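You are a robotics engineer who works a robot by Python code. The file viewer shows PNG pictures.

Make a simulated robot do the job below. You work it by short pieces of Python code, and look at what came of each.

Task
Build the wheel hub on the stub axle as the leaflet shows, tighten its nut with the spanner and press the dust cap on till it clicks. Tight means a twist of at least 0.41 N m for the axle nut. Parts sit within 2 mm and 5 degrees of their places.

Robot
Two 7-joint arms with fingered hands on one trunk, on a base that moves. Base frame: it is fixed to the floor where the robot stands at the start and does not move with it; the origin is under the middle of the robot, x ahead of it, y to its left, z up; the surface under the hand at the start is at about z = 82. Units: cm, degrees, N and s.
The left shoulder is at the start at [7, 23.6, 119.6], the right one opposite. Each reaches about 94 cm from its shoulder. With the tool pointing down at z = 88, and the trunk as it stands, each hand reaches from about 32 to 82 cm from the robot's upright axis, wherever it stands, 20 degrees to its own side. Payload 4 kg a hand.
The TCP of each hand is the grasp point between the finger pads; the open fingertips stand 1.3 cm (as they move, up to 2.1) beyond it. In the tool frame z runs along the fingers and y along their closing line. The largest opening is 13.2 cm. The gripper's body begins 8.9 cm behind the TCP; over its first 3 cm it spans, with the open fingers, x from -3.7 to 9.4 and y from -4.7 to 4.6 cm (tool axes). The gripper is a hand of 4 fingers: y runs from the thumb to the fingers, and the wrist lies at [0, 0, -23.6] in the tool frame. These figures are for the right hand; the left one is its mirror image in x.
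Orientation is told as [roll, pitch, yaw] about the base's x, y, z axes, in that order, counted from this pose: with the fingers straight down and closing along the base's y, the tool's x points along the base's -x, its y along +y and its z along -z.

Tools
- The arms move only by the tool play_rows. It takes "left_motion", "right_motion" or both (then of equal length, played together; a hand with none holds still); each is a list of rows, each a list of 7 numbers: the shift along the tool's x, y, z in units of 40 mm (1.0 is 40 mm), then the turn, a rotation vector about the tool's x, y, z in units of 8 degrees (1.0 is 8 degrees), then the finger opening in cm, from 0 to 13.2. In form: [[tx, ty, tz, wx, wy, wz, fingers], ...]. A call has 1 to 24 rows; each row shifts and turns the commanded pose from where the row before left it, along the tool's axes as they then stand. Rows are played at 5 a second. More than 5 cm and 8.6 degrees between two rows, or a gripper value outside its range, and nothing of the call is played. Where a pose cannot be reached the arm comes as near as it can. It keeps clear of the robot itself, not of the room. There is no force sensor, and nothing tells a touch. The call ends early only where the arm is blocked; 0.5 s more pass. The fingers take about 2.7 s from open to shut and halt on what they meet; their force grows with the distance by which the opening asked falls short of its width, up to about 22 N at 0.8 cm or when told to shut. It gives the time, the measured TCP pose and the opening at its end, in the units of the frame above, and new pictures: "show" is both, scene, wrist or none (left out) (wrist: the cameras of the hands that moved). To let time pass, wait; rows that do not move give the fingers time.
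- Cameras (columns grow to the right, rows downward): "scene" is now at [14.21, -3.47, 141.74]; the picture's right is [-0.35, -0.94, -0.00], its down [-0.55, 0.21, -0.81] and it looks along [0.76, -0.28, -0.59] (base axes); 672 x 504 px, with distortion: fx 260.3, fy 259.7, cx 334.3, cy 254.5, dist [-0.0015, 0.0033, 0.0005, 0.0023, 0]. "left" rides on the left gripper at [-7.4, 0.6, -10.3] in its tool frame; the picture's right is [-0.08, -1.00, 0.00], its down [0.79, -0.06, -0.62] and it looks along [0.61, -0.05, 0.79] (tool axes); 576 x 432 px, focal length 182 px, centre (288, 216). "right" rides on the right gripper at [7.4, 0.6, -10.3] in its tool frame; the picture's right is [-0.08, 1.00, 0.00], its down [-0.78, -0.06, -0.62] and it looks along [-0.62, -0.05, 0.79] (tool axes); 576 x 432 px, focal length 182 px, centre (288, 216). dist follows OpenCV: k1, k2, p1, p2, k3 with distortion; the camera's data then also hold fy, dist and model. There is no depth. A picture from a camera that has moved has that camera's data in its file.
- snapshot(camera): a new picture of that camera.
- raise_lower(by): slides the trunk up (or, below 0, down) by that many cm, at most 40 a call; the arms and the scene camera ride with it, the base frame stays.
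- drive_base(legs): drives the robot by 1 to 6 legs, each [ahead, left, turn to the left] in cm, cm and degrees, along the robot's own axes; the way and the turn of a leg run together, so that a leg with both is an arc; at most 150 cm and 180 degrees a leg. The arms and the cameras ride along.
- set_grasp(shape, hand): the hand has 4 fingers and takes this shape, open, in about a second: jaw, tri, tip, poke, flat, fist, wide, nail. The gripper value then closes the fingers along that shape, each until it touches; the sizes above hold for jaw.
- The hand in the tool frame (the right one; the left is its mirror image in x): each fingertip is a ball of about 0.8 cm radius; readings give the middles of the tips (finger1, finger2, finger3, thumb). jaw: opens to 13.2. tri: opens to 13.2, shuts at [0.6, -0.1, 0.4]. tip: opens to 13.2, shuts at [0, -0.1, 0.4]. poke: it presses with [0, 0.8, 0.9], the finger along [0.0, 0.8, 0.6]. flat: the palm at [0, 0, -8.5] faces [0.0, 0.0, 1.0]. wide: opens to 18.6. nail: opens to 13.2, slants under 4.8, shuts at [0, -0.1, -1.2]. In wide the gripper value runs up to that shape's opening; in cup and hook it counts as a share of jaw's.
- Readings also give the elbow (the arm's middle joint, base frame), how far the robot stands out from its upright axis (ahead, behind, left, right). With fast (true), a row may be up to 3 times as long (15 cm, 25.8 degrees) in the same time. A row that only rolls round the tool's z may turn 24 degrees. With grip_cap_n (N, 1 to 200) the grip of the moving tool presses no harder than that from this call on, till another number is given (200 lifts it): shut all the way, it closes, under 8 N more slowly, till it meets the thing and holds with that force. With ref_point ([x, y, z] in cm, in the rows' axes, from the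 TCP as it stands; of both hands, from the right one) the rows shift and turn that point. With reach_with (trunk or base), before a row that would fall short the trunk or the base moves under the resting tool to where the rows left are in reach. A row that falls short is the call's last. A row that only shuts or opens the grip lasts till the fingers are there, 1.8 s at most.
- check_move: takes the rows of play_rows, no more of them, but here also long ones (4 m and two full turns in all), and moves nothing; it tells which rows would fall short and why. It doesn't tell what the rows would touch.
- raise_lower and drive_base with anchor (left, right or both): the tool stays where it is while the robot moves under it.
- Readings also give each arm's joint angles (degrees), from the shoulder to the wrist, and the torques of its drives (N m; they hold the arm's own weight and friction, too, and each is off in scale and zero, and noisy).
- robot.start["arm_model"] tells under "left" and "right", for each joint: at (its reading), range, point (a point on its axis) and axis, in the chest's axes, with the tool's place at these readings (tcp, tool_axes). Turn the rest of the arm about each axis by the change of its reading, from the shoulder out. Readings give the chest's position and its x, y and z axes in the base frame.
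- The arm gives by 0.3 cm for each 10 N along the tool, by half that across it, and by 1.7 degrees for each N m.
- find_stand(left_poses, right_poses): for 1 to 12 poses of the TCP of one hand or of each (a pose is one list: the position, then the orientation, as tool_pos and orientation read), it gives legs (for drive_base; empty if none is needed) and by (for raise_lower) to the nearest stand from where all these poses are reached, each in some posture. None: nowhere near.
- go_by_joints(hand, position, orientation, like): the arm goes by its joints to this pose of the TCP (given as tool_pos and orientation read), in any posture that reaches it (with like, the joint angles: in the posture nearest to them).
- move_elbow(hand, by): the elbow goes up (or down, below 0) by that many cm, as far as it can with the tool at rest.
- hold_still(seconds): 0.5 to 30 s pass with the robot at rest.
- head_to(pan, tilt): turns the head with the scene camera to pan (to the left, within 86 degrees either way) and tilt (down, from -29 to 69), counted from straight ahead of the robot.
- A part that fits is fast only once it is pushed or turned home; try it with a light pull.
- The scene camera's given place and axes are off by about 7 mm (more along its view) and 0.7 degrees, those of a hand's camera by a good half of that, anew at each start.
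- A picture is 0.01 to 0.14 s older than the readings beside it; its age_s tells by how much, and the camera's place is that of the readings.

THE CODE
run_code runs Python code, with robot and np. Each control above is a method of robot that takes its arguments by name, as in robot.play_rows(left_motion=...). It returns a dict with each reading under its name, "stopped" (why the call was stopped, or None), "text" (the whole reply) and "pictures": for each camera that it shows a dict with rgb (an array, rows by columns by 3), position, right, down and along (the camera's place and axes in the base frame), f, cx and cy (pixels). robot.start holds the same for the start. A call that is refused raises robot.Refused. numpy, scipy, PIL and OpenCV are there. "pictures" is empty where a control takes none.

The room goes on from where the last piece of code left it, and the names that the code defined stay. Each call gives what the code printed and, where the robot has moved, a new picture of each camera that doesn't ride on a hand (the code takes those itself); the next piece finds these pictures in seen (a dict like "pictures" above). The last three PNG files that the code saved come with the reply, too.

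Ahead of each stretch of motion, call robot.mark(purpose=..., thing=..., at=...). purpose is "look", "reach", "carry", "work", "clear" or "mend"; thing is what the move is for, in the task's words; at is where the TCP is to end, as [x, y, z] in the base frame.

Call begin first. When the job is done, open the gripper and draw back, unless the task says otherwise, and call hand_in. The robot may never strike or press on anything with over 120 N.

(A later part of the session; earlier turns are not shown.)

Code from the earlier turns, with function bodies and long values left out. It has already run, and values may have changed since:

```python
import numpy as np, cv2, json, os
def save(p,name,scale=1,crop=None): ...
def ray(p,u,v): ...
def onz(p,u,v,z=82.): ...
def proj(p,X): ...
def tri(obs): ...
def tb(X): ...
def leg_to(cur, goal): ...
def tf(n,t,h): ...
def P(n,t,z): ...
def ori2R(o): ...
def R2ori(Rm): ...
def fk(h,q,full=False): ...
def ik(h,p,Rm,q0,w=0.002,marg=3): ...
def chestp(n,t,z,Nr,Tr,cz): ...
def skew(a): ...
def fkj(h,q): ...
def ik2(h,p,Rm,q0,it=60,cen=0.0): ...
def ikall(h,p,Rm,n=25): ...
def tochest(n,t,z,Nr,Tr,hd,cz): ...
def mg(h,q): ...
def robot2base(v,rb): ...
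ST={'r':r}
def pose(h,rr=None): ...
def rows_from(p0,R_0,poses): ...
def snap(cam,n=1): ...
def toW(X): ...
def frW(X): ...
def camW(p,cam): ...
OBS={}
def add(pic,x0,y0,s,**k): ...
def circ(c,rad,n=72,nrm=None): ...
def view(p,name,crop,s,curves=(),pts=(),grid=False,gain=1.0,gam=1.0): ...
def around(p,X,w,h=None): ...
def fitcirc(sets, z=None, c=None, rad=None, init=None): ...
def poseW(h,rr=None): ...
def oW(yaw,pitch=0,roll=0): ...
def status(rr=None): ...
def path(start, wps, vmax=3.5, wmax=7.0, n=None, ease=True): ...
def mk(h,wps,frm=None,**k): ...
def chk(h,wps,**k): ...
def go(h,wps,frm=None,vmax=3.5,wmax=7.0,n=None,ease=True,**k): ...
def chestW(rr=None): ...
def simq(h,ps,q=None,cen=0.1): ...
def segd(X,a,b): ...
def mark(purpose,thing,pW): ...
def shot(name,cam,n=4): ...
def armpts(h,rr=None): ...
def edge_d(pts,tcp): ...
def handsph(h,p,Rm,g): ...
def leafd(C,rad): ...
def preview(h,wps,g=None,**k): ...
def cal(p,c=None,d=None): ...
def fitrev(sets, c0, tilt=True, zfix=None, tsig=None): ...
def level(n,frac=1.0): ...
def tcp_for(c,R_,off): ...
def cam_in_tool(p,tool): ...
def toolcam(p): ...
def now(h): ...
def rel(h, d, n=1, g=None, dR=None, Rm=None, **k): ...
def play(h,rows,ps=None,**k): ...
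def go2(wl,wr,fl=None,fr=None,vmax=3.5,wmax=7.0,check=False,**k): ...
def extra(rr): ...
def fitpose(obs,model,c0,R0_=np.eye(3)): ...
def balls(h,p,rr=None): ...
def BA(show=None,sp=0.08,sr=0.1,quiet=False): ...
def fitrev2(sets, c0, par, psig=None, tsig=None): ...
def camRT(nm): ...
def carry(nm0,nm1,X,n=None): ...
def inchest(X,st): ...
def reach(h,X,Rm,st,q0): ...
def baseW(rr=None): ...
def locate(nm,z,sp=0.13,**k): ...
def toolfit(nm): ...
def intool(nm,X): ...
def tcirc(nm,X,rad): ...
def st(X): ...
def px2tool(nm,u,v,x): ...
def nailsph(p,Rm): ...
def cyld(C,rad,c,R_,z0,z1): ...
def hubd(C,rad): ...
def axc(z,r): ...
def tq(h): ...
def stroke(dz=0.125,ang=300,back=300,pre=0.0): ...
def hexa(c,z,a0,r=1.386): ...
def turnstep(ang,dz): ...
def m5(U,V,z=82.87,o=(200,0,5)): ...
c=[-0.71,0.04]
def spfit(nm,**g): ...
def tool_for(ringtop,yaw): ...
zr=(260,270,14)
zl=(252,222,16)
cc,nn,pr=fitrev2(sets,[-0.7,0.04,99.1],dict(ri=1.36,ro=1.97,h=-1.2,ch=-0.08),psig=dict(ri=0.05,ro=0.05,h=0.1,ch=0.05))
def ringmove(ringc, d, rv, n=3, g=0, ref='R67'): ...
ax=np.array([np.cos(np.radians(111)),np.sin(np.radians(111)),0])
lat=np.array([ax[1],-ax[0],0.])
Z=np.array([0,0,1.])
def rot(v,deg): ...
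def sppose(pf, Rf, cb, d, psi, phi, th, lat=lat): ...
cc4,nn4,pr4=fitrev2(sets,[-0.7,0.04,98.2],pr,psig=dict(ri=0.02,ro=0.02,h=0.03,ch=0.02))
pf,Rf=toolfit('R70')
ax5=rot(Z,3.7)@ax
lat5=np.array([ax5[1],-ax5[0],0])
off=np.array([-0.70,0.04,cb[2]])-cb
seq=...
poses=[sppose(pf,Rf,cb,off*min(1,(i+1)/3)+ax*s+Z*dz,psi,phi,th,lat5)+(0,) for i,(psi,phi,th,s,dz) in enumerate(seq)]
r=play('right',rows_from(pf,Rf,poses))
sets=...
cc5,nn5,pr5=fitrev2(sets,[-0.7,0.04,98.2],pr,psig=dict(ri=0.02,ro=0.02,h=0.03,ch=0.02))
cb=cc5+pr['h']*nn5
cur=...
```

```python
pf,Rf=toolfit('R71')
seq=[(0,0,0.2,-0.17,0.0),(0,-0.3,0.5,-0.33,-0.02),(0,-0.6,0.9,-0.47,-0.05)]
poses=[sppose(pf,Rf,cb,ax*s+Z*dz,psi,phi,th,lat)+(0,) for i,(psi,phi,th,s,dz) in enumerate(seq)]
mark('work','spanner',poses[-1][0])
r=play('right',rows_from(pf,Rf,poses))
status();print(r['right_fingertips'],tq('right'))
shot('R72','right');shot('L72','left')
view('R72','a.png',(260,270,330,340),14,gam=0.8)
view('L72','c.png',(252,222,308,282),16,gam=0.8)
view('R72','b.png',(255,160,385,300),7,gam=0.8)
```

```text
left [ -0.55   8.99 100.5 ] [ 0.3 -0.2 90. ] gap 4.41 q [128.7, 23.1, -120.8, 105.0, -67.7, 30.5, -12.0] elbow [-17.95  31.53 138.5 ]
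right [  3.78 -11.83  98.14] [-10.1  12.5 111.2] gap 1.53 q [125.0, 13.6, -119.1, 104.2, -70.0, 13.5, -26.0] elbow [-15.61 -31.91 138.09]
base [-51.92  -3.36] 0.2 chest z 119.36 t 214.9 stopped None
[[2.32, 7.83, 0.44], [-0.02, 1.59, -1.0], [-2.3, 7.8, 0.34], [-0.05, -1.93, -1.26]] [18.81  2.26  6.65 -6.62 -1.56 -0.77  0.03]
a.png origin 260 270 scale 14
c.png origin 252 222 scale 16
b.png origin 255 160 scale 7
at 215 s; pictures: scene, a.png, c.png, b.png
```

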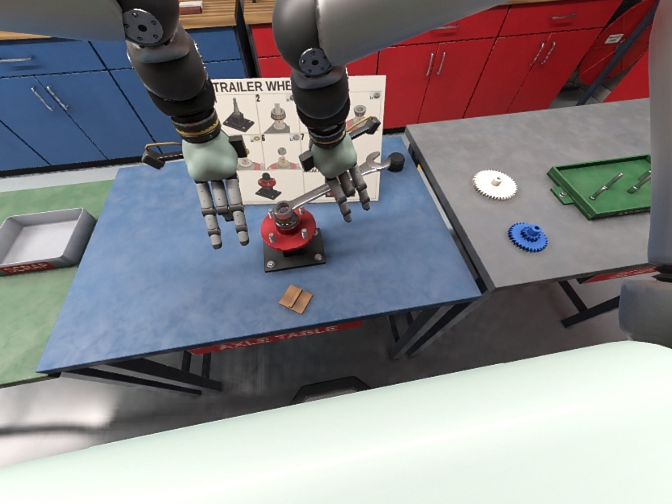

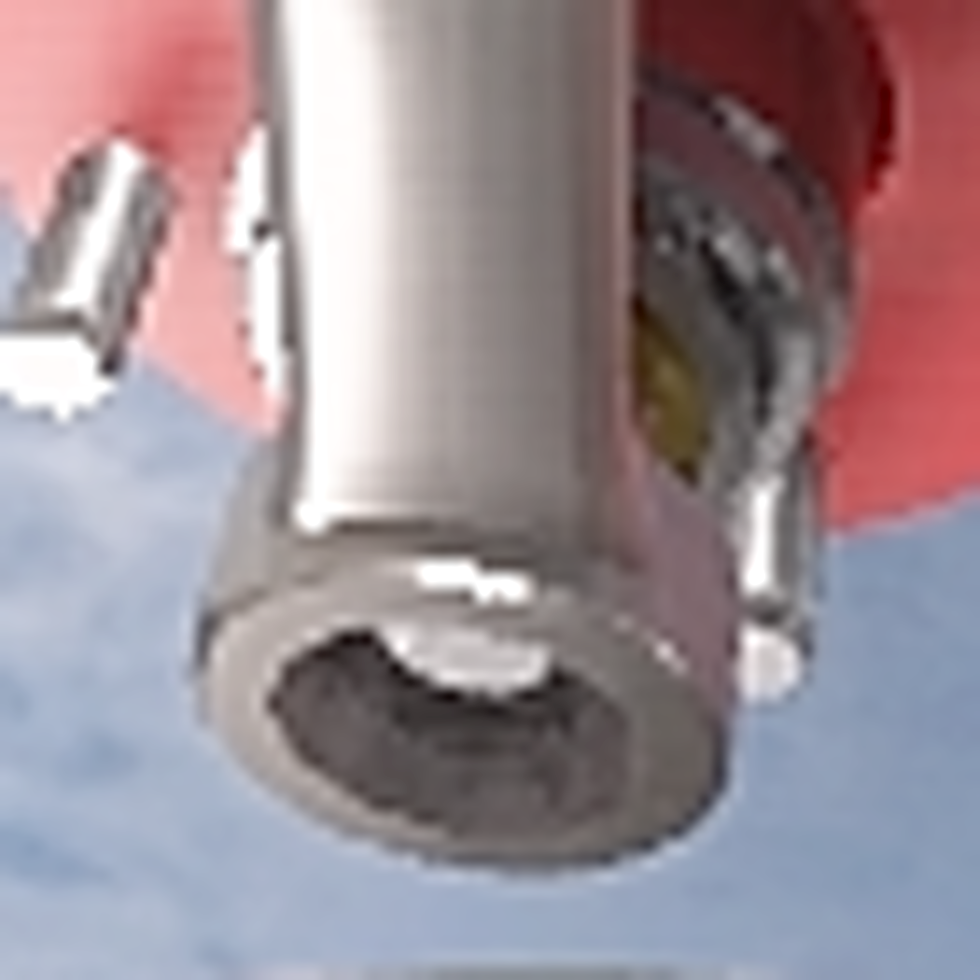

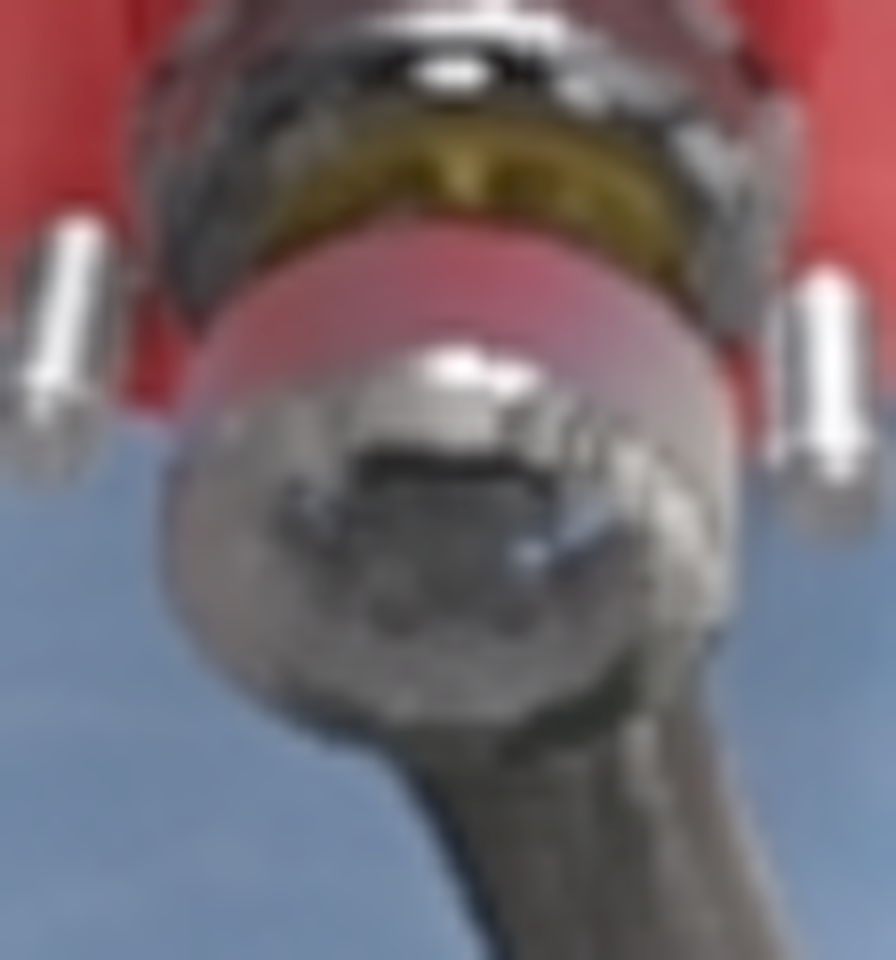

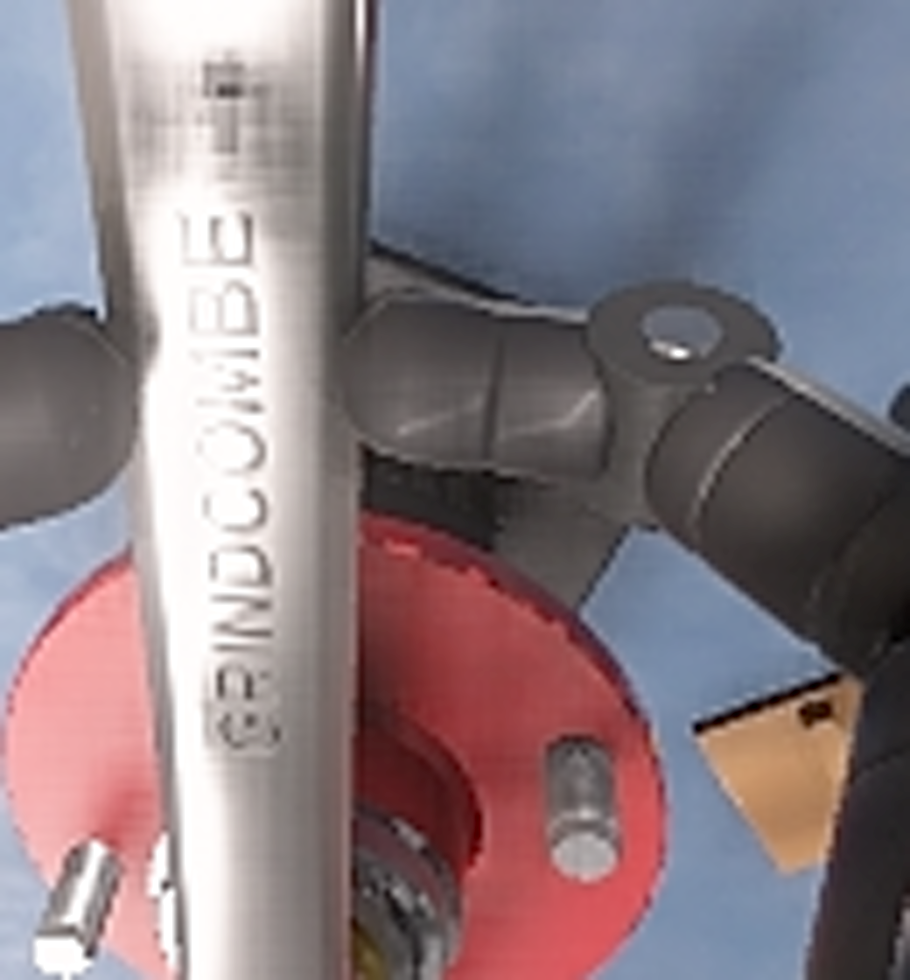

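```python
locate('R72',(255,160,7),hFL=(63,950),hNR=(583,857))
pf,Rf=toolfit('R72');print(pf)
far=np.array([-0.70,0.04,96.8])+1.39*ax
seq=[(0,-1.5,0.0,0.0,0.0),(0,-3.0,0.1,0.02,-0.05),(0,-4.5,0.2,0.05,-0.12),(0,-5.8,0.3,0.08,-0.22),(0,-6.2,0.4,0.1,-0.35)]
poses=[sppose(pf,Rf,far,ax*s+Z*dz,psi,phi,th,lat)+(0,) for i,(psi,phi,th,s,dz) in enumerate(seq)]
for q in poses: print(np.round(q[0],2),R2ori(q[1]))
mark('work','spanner',poses[-1][0])
r=play('right',rows_from(pf,Rf,poses))
status();print(r['right_fingertips'],tq('right'))
shot('R73','right');shot('L73','left')
view('R73','a.png',(260,270,330,340),14,gam=0.8)
view('L73','c.png',(252,222,308,282),16,gam=0.8)
view('R73','b.png',(255,160,385,300),7,gam=0.8)
```

```text
R72 dp [-0.03  0.02 -0.06 -0.05 -0.04 -0.06] res {'hFL': 0.7, 'hNR': 0.5}
[  3.69 -11.8   98.22]
[  3.7  -11.83  97.85] [-10.13  11.02 111.2 ]
[  3.7  -11.83  97.43] [-10.14   9.62 111.2 ]
[  3.7  -11.81  97.  ] [-10.14   8.22 111.2 ]
[  3.69 -11.79  96.58] [-10.15   7.02 111.2 ]
[  3.68 -11.77  96.35] [-10.15   6.72 111.2 ]
left [ -0.4    8.86 100.63] [ 0.3 -0.2 90. ] gap 4.41 q [128.7, 23.1, -120.8, 105.0, -67.7, 30.5, -12.1] elbow [-17.95  31.53 138.5 ]
right [  3.71 -11.94  96.2 ] [-10.6   7.  111.1] gap 1.54 q [122.3, 18.0, -119.0, 105.3, -66.1, 12.0, -27.0] elbow [-14.97 -34.71 136.3 ]
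base [-51.92  -3.38] 0.2 chest z 119.39 t 216.3 stopped None
[[2.32, 7.83, 0.44], [-0.02, 1.59, -1.0], [-2.3, 7.8, 0.34], [0.01, -1.99, -1.16]] [18.98  1.43  8.22 -5.6  -1.06 -0.63  0.09]
a.png origin 260 270 scale 14
c.png origin 252 222 scale 16
b.png origin 255 160 scale 7
at 216 s; pictures: scene, a.png, c.png, b.png
```

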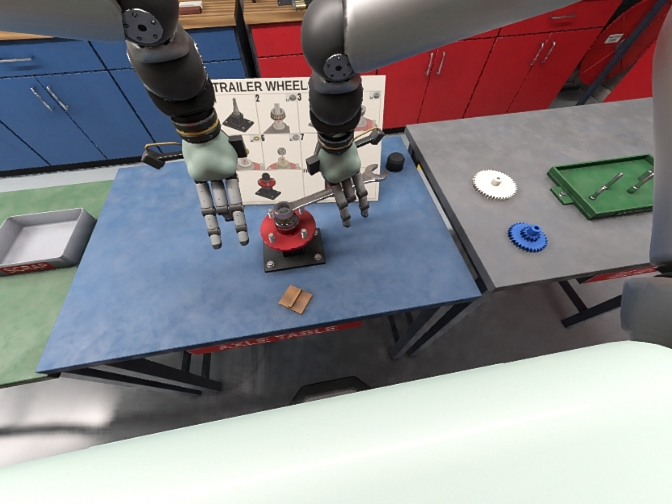

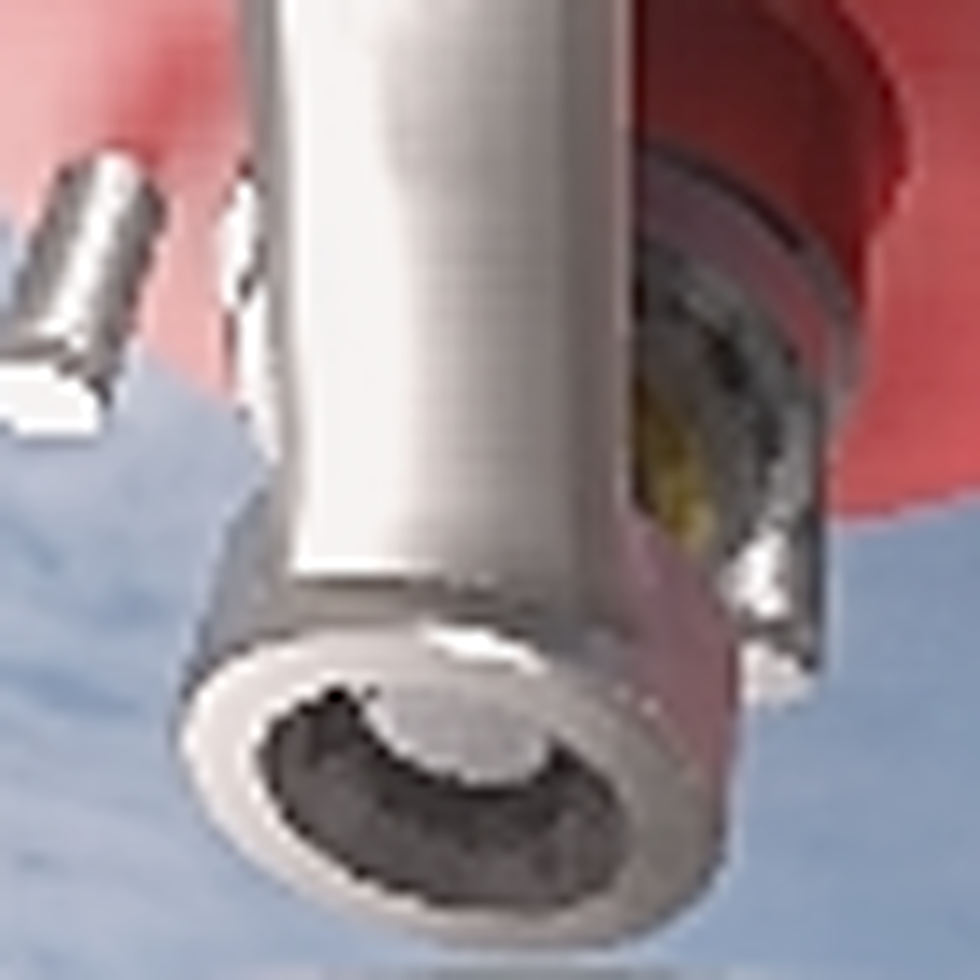

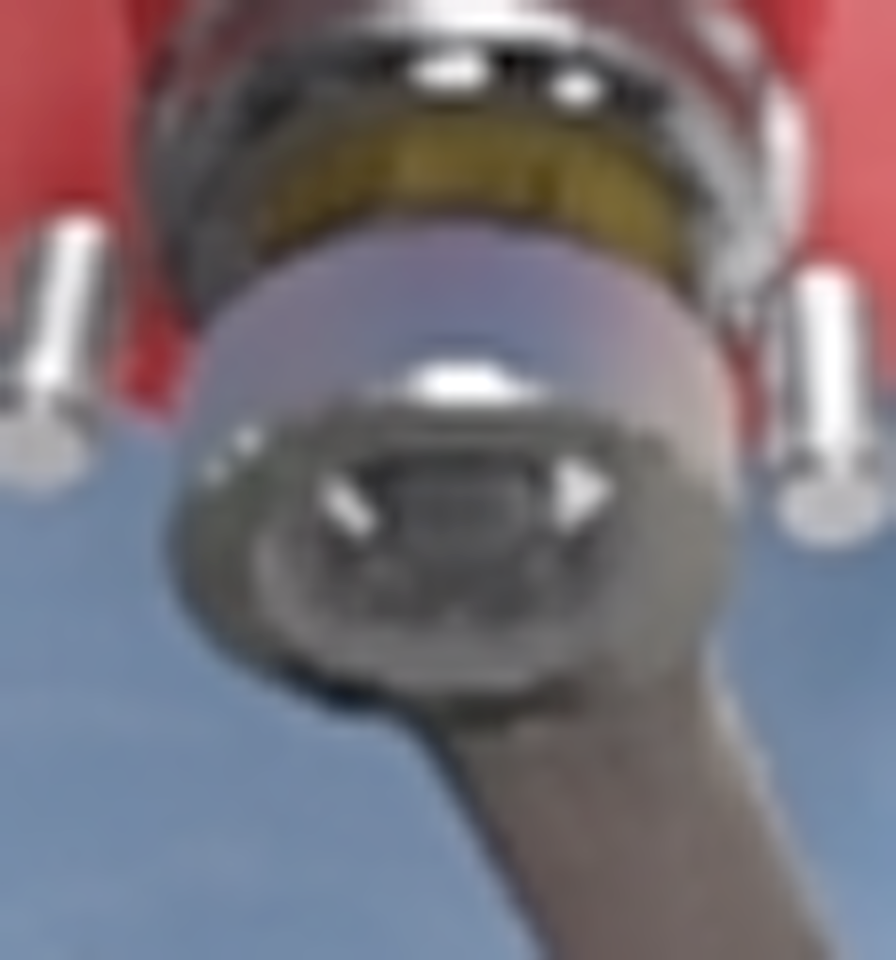

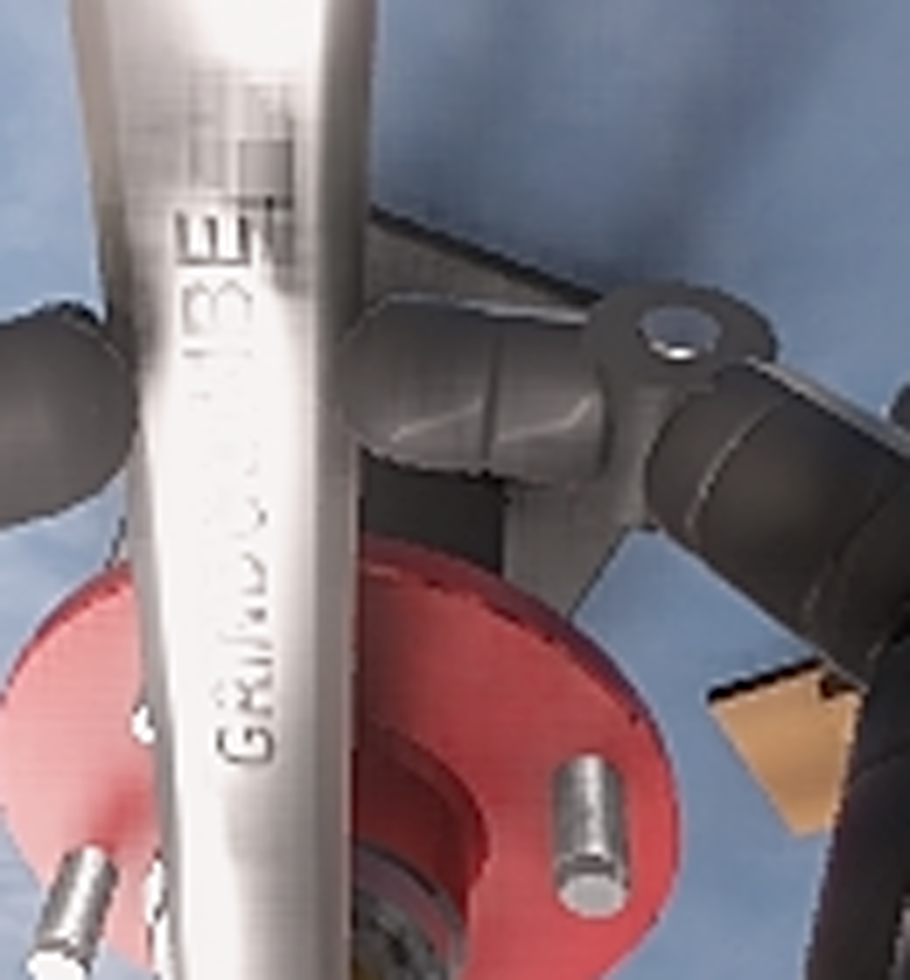

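```python
pf,Rf=poseW('right')
ctr=np.array([-0.70,0.04,96.5])
seq=[(0,0.6,0.3,0.09,0.0),(0,1.0,0.8,0.12,-0.08),(0,1.0,1.3,0.14,-0.22),(0,1.0,1.6,0.14,-0.40)]
poses=[sppose(pf,Rf,ctr,ax*s+Z*dz,psi,phi,th,lat)+(0,) for i,(psi,phi,th,s,dz) in enumerate(seq)]
mark('work','spanner',poses[-1][0])
r=play('right',rows_from(pf,Rf,poses))
status();print(r['right_fingertips'],tq('right'))
shot('R74','right');shot('L74','left')
view('R74','a.png',(260,275,330,345),14,gam=0.8)
view('L74','c.png',(252,222,308,282),16,gam=0.8)
view('R74','b.png',(255,160,385,300),7,gam=0.8)
```

```text
left [ -0.39   8.83 100.62] [ 0.3 -0.2 90. ] gap 4.41 q [128.7, 23.1, -120.8, 105.0, -67.7, 30.5, -12.1] elbow [-17.95  31.53 138.5 ]
right [  3.7  -11.85  96.1 ] [-10.4   9.3 110.8] gap 1.55 q [122.4, 16.1, -119.3, 105.1, -67.5, 11.4, -26.0] elbow [-15.12 -33.55 136.4 ]
base [-51.92  -3.38] 0.2 chest z 119.38 t 217.4 stopped None
[[2.32, 7.83, 0.44], [-0.02, 1.59, -1.0], [-2.3, 7.8, 0.34], [0.01, -1.99, -1.16]] [18.78  0.95  9.   -5.43 -0.69 -0.38  0.04]
a.png origin 260 275 scale 14
c.png origin 252 222 scale 16
b.png origin 255 160 scale 7
at 217 s; pictures: scene, a.png, c.png, b.png
```

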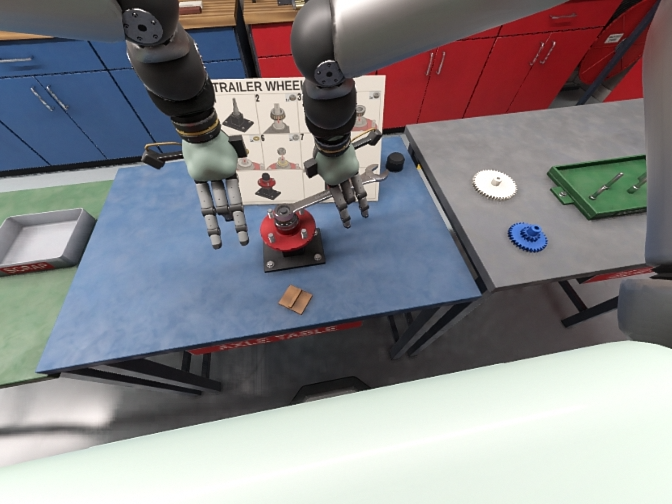

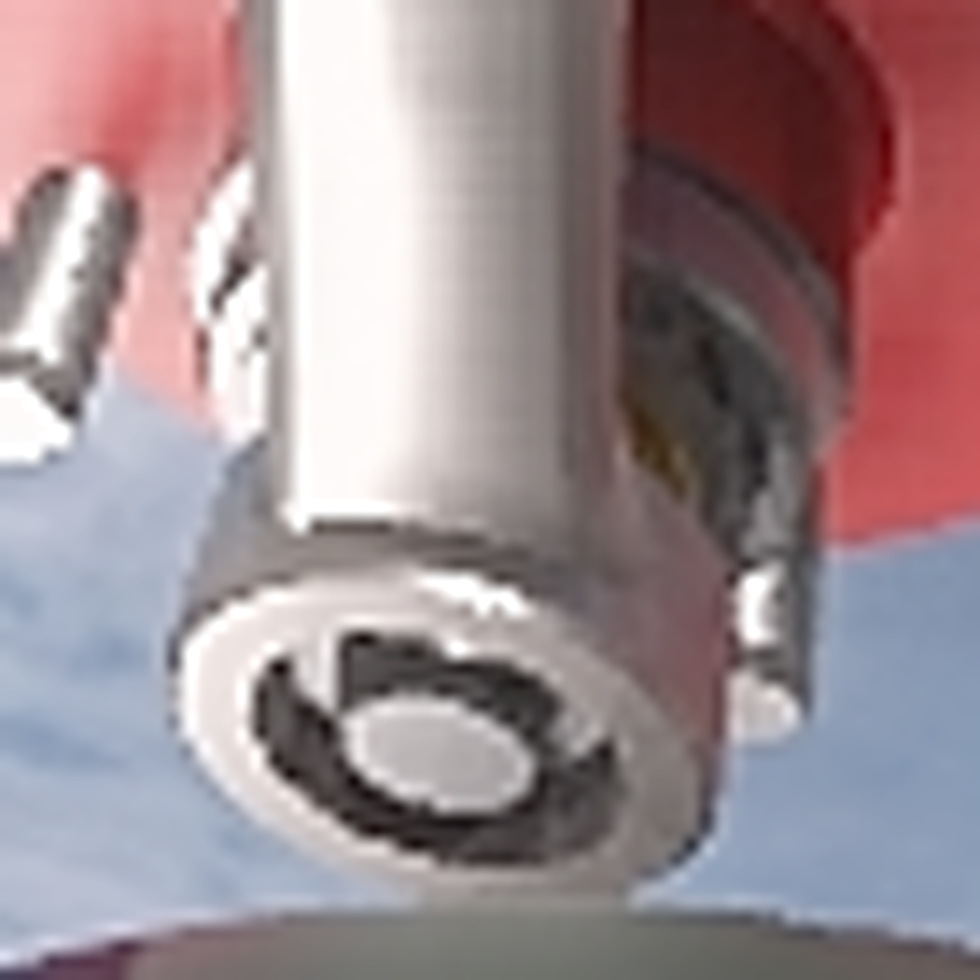

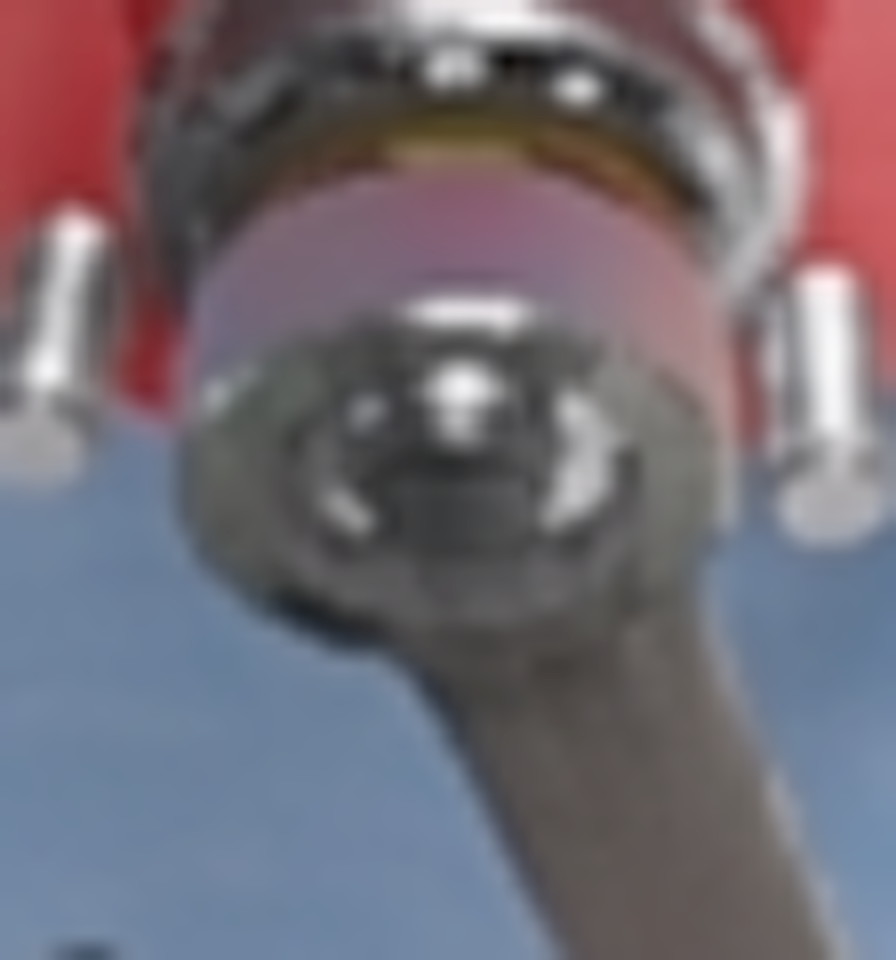

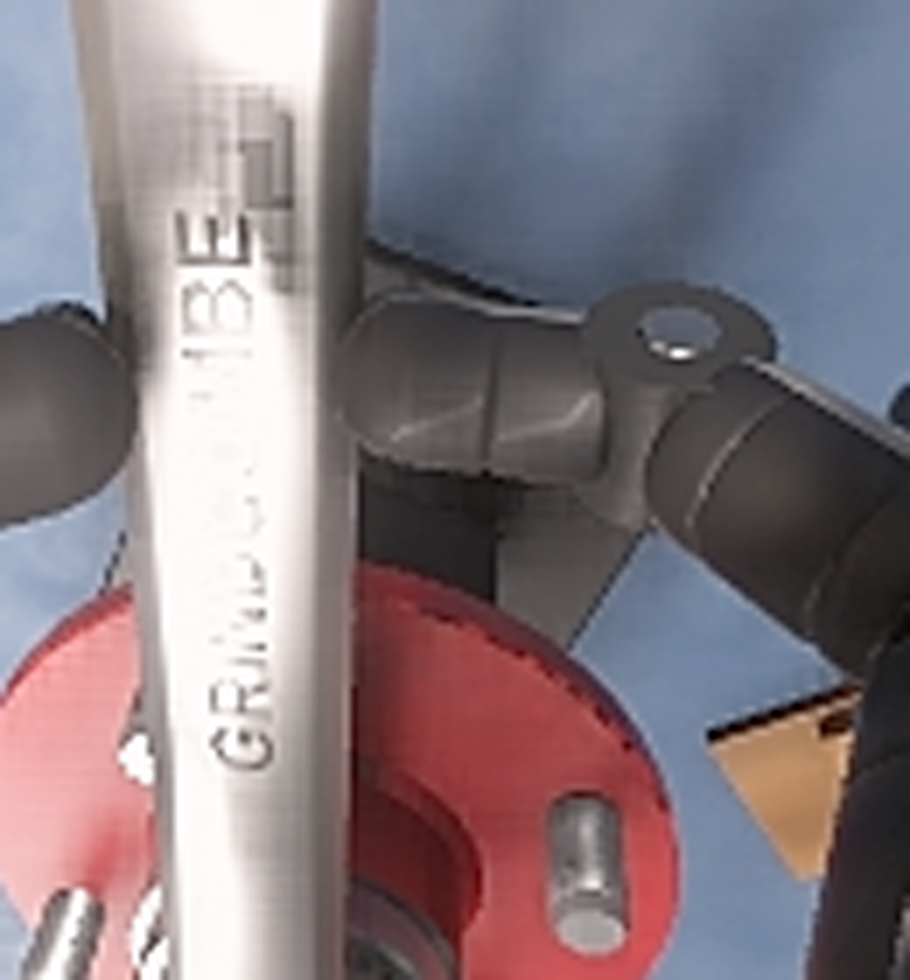

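```python
def jac(rr=None):
    rr=rr or ST['r'];_,Rc=chestW(rr);J=fkj('right',np.array(rr['right_joint angles']))[2]
    return Rc@J[:3]/100,Rc@J[3:]/20
def force(t0,rr=None):
    rr=rr or ST['r'];Jv,Jw=jac(rr);dt=np.array(rr['right_joint torques'])-t0
    w=1/np.array([0.7,0.7,0.6,0.5,0.15,0.15,0.06])
    A=np.vstack([(np.c_[Jv.T,Jw.T])*w[:,None],np.c_[np.zeros((3,3)),np.eye(3)/0.1]])
    x=np.linalg.lstsq(A,np.r_[dt*w,0,0,0],rcond=None)[0]
    p,_=poseW('right',rr);rv=(p-np.array([-0.70,0.04,p[2]]))/100
    return np.round(x[:3],1),round(float(-(np.cross(rv,x[:3])[2]+x[5])),2)
T0=tq('right').copy()
AXC=np.array([-0.70,0.04,96.2])
def swing(deg,n,dz=0.0):
    pf,Rf=poseW('right')
    poses=[(AXC+rot(Z,-deg*s)@(pf-AXC)+Z*dz*min(1,2*s),rot(Z,-deg*s)@Rf,0) for s in np.linspace(0,1,n+1)[1:]]
    mark('work','axle nut',poses[-1][0])
    r=play('right',rows_from(pf,Rf,poses))
    p,R=poseW('right')
    print(np.round(p,2),R2ori(R),'ang',round(np.degrees(np.arctan2(p[1]-0.04,p[0]+0.7))%360-180,1),'gap',r['right_finger_gap'],np.array(r['right_fingertips'])[[1,3]].tolist(),tq('right'),'F,M',force(T0),r['time_s'])
    return r
swing(10,4,dz=-0.2)
shot('R75','right');shot('L75','left')
view('R75','a.png',(260,275,330,345),14,gam=0.8)
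view('L75','c.png',(252,222,308,282),16,gam=0.8)
view('R75','b.png',(235,160,365,300),7,gam=0.8)
```

```text
[  1.72 -12.47  95.74] [-10.7   9.5 101.1] ang 100.9 gap 1.53 [[0.05, 1.48, -0.98], [0.01, -1.99, -1.16]] [16.37  0.28  8.32 -3.37 -0.89  0.79  0.1 ] F,M (array([-4.6, -0.6, -2.6]), 0.64) 218.6
a.png origin 260 275 scale 14
c.png origin 252 222 scale 16
b.png origin 235 160 scale 7
at 219 s; pictures: scene, a.png, c.png, b.png
```

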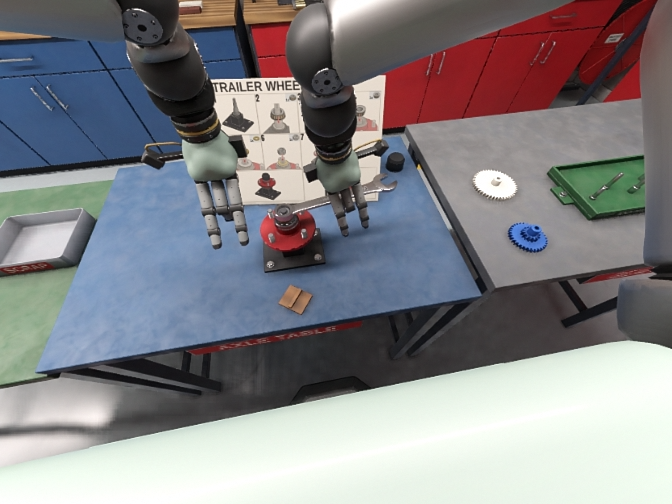

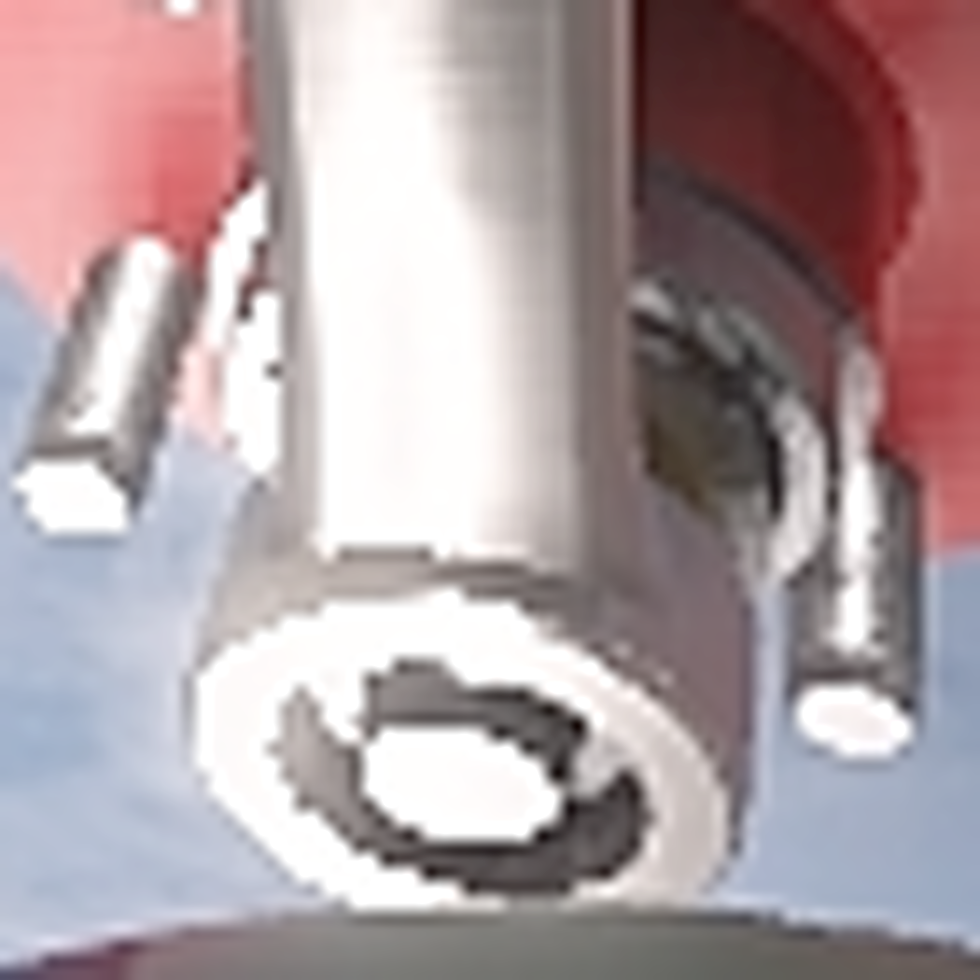

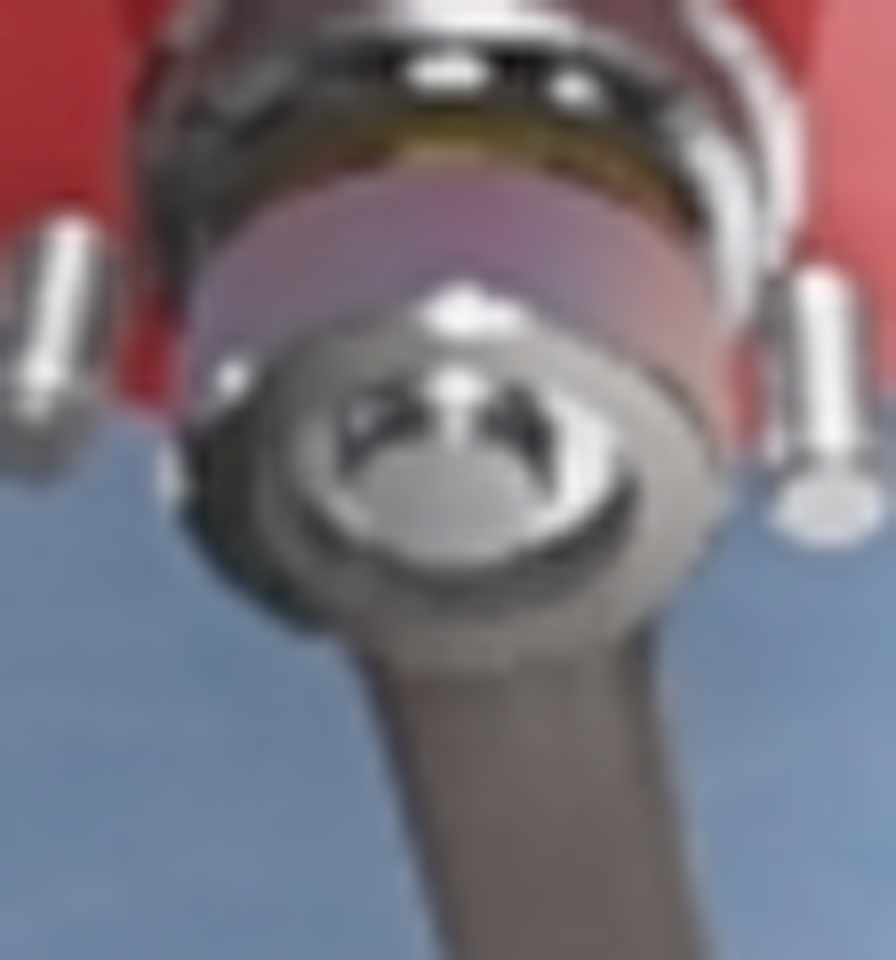

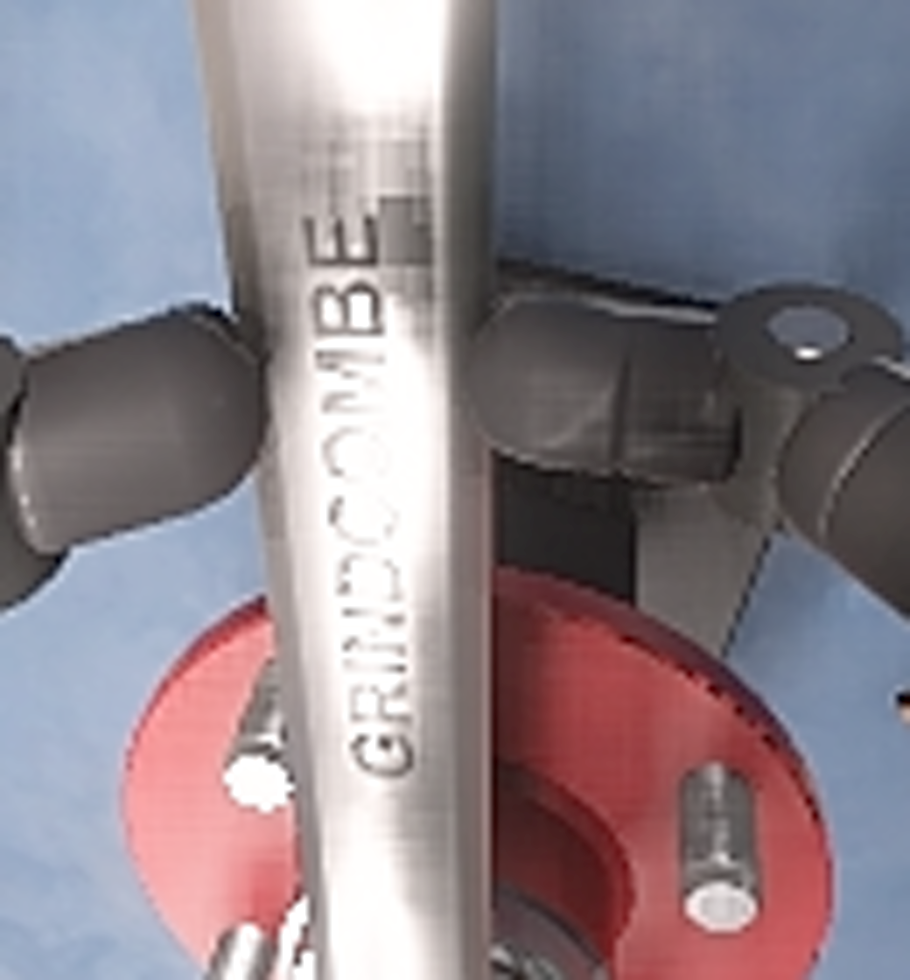

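```python
swing(3,2)
shot('R76','right');shot('L76','left')
view('R76','a.png',(260,275,330,345),14,gam=0.8)
view('L76','c.png',(252,222,308,282),16,gam=0.8)
view('R76','b.png',(235,160,365,300),7,gam=0.8)
```

```text
[  1.01 -12.44  95.98] [-10.5   9.7  98. ] ang 97.8 gap 1.53 [[0.05, 1.48, -0.98], [-0.06, -2.12, -1.16]] [16.3   0.88  8.64 -3.08 -0.9   0.88  0.05] F,M (array([-5.2, -0.8, -2.1]), 0.67) 219.5
a.png origin 260 275 scale 14
c.png origin 252 222 scale 16
b.png origin 235 160 scale 7
at 219 s; pictures: scene, a.png, c.png, b.png
```

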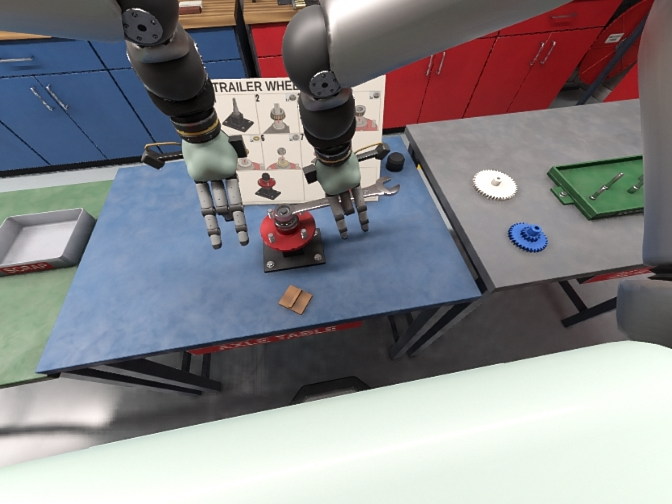

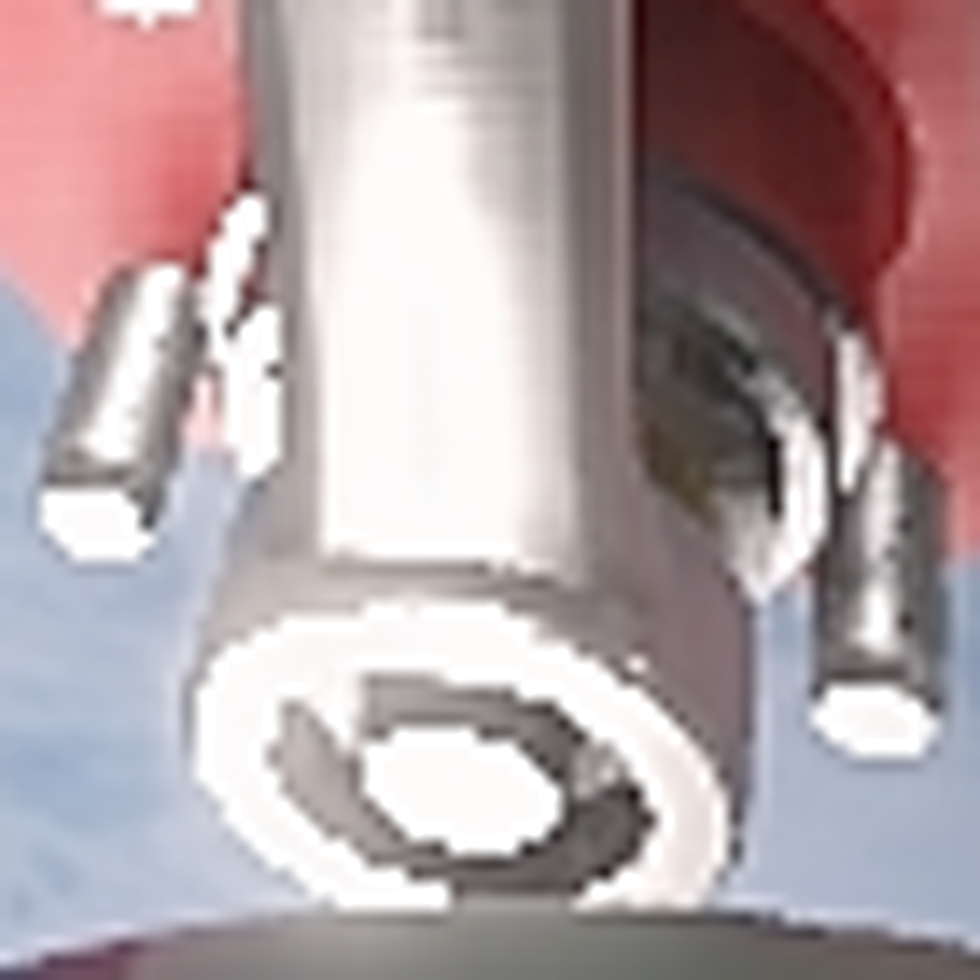

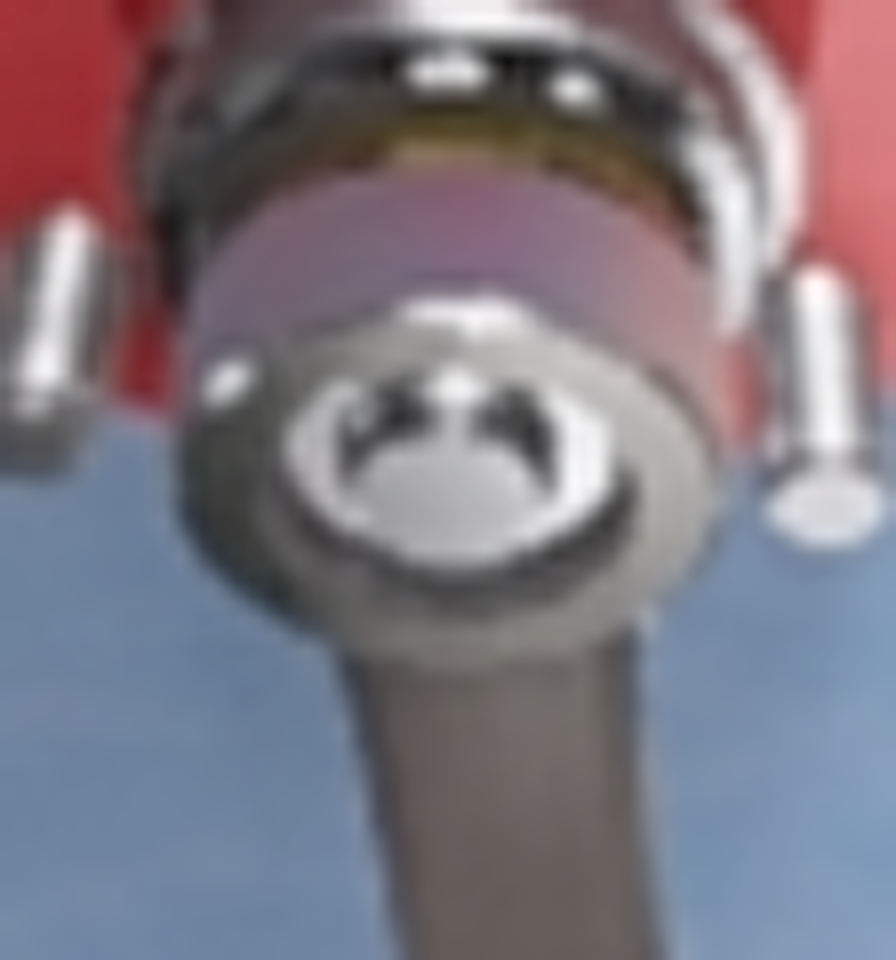

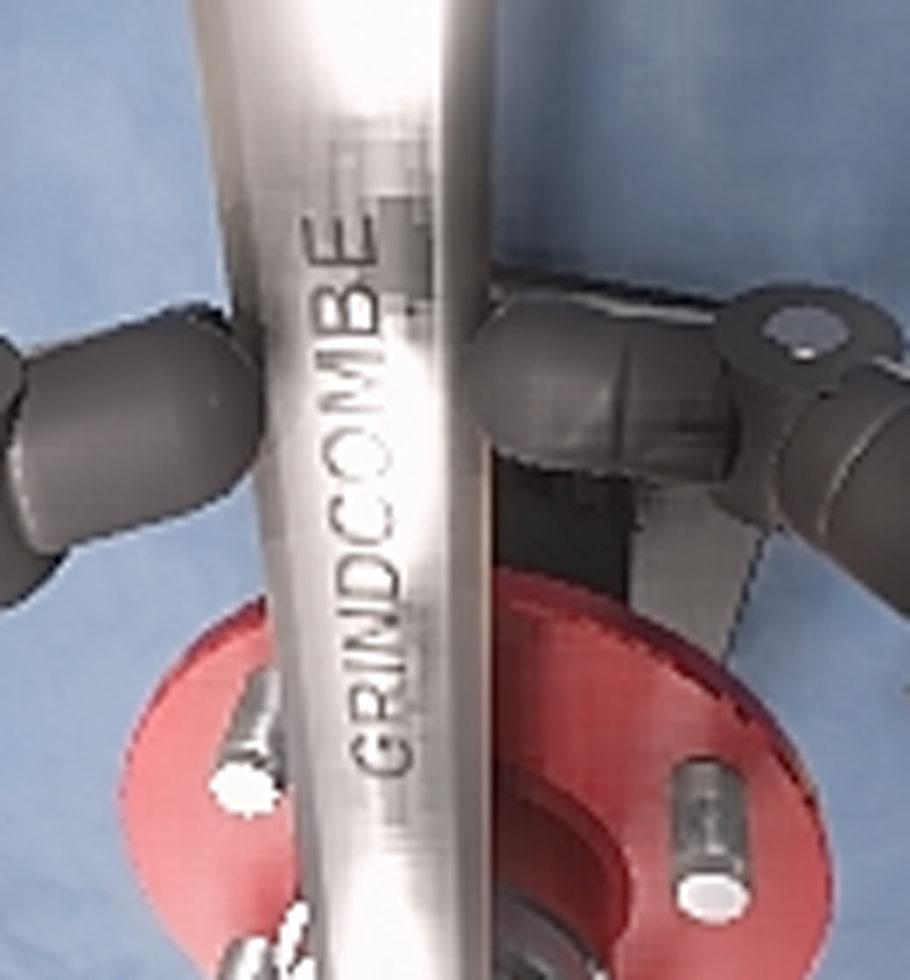

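```python
for i in range(3):
    r=swing(8,3)
    F,M=force(T0)
    if M>1.15 or r['stopped'] or r['right_finger_gap']<1.3: break
shot('R77','right');shot('L77','left')
view('R77','a.png',(260,275,330,345),14,gam=0.8)
view('L77','c.png',(252,222,308,282),16,gam=0.8)
view('R77','b.png',(235,160,365,300),7,gam=0.8)
```

```text
[ -0.66 -12.55  95.95] [-10.7   9.7  90.3] ang 90.2 gap 1.49 [[0.05, 1.48, -0.98], [-0.06, -2.12, -1.16]] [16.31  0.59  8.19 -1.97 -0.92  1.15  0.17] F,M (array([-6.6, -1.3, -2.6]), 0.91) 220.6
[ -2.53 -12.45  95.91] [-10.9   9.7  82. ] ang 81.6 gap 1.5 [[0.05, 1.35, -1.06], [-0.06, -2.12, -1.16]] [14.51  0.5   7.99 -1.62 -0.65  1.35  0.19] F,M (array([-7. , -1.3, -5.8]), 0.94) 221.6
[ -3.99 -12.19  95.97] [-10.6  10.   74.2] ang 74.9 gap 1.49 [[0.05, 1.35, -1.06], [0.01, -2.0, -1.18]] [14.52  0.32  9.48 -2.89  0.03  1.4   0.25] F,M (array([-7.2,  1.1, -4.4]), 1.07) 222.5
a.png origin 260 275 scale 14
c.png origin 252 222 scale 16
b.png origin 235 160 scale 7
at 222 s; pictures: scene, a.png, c.png, b.png
```

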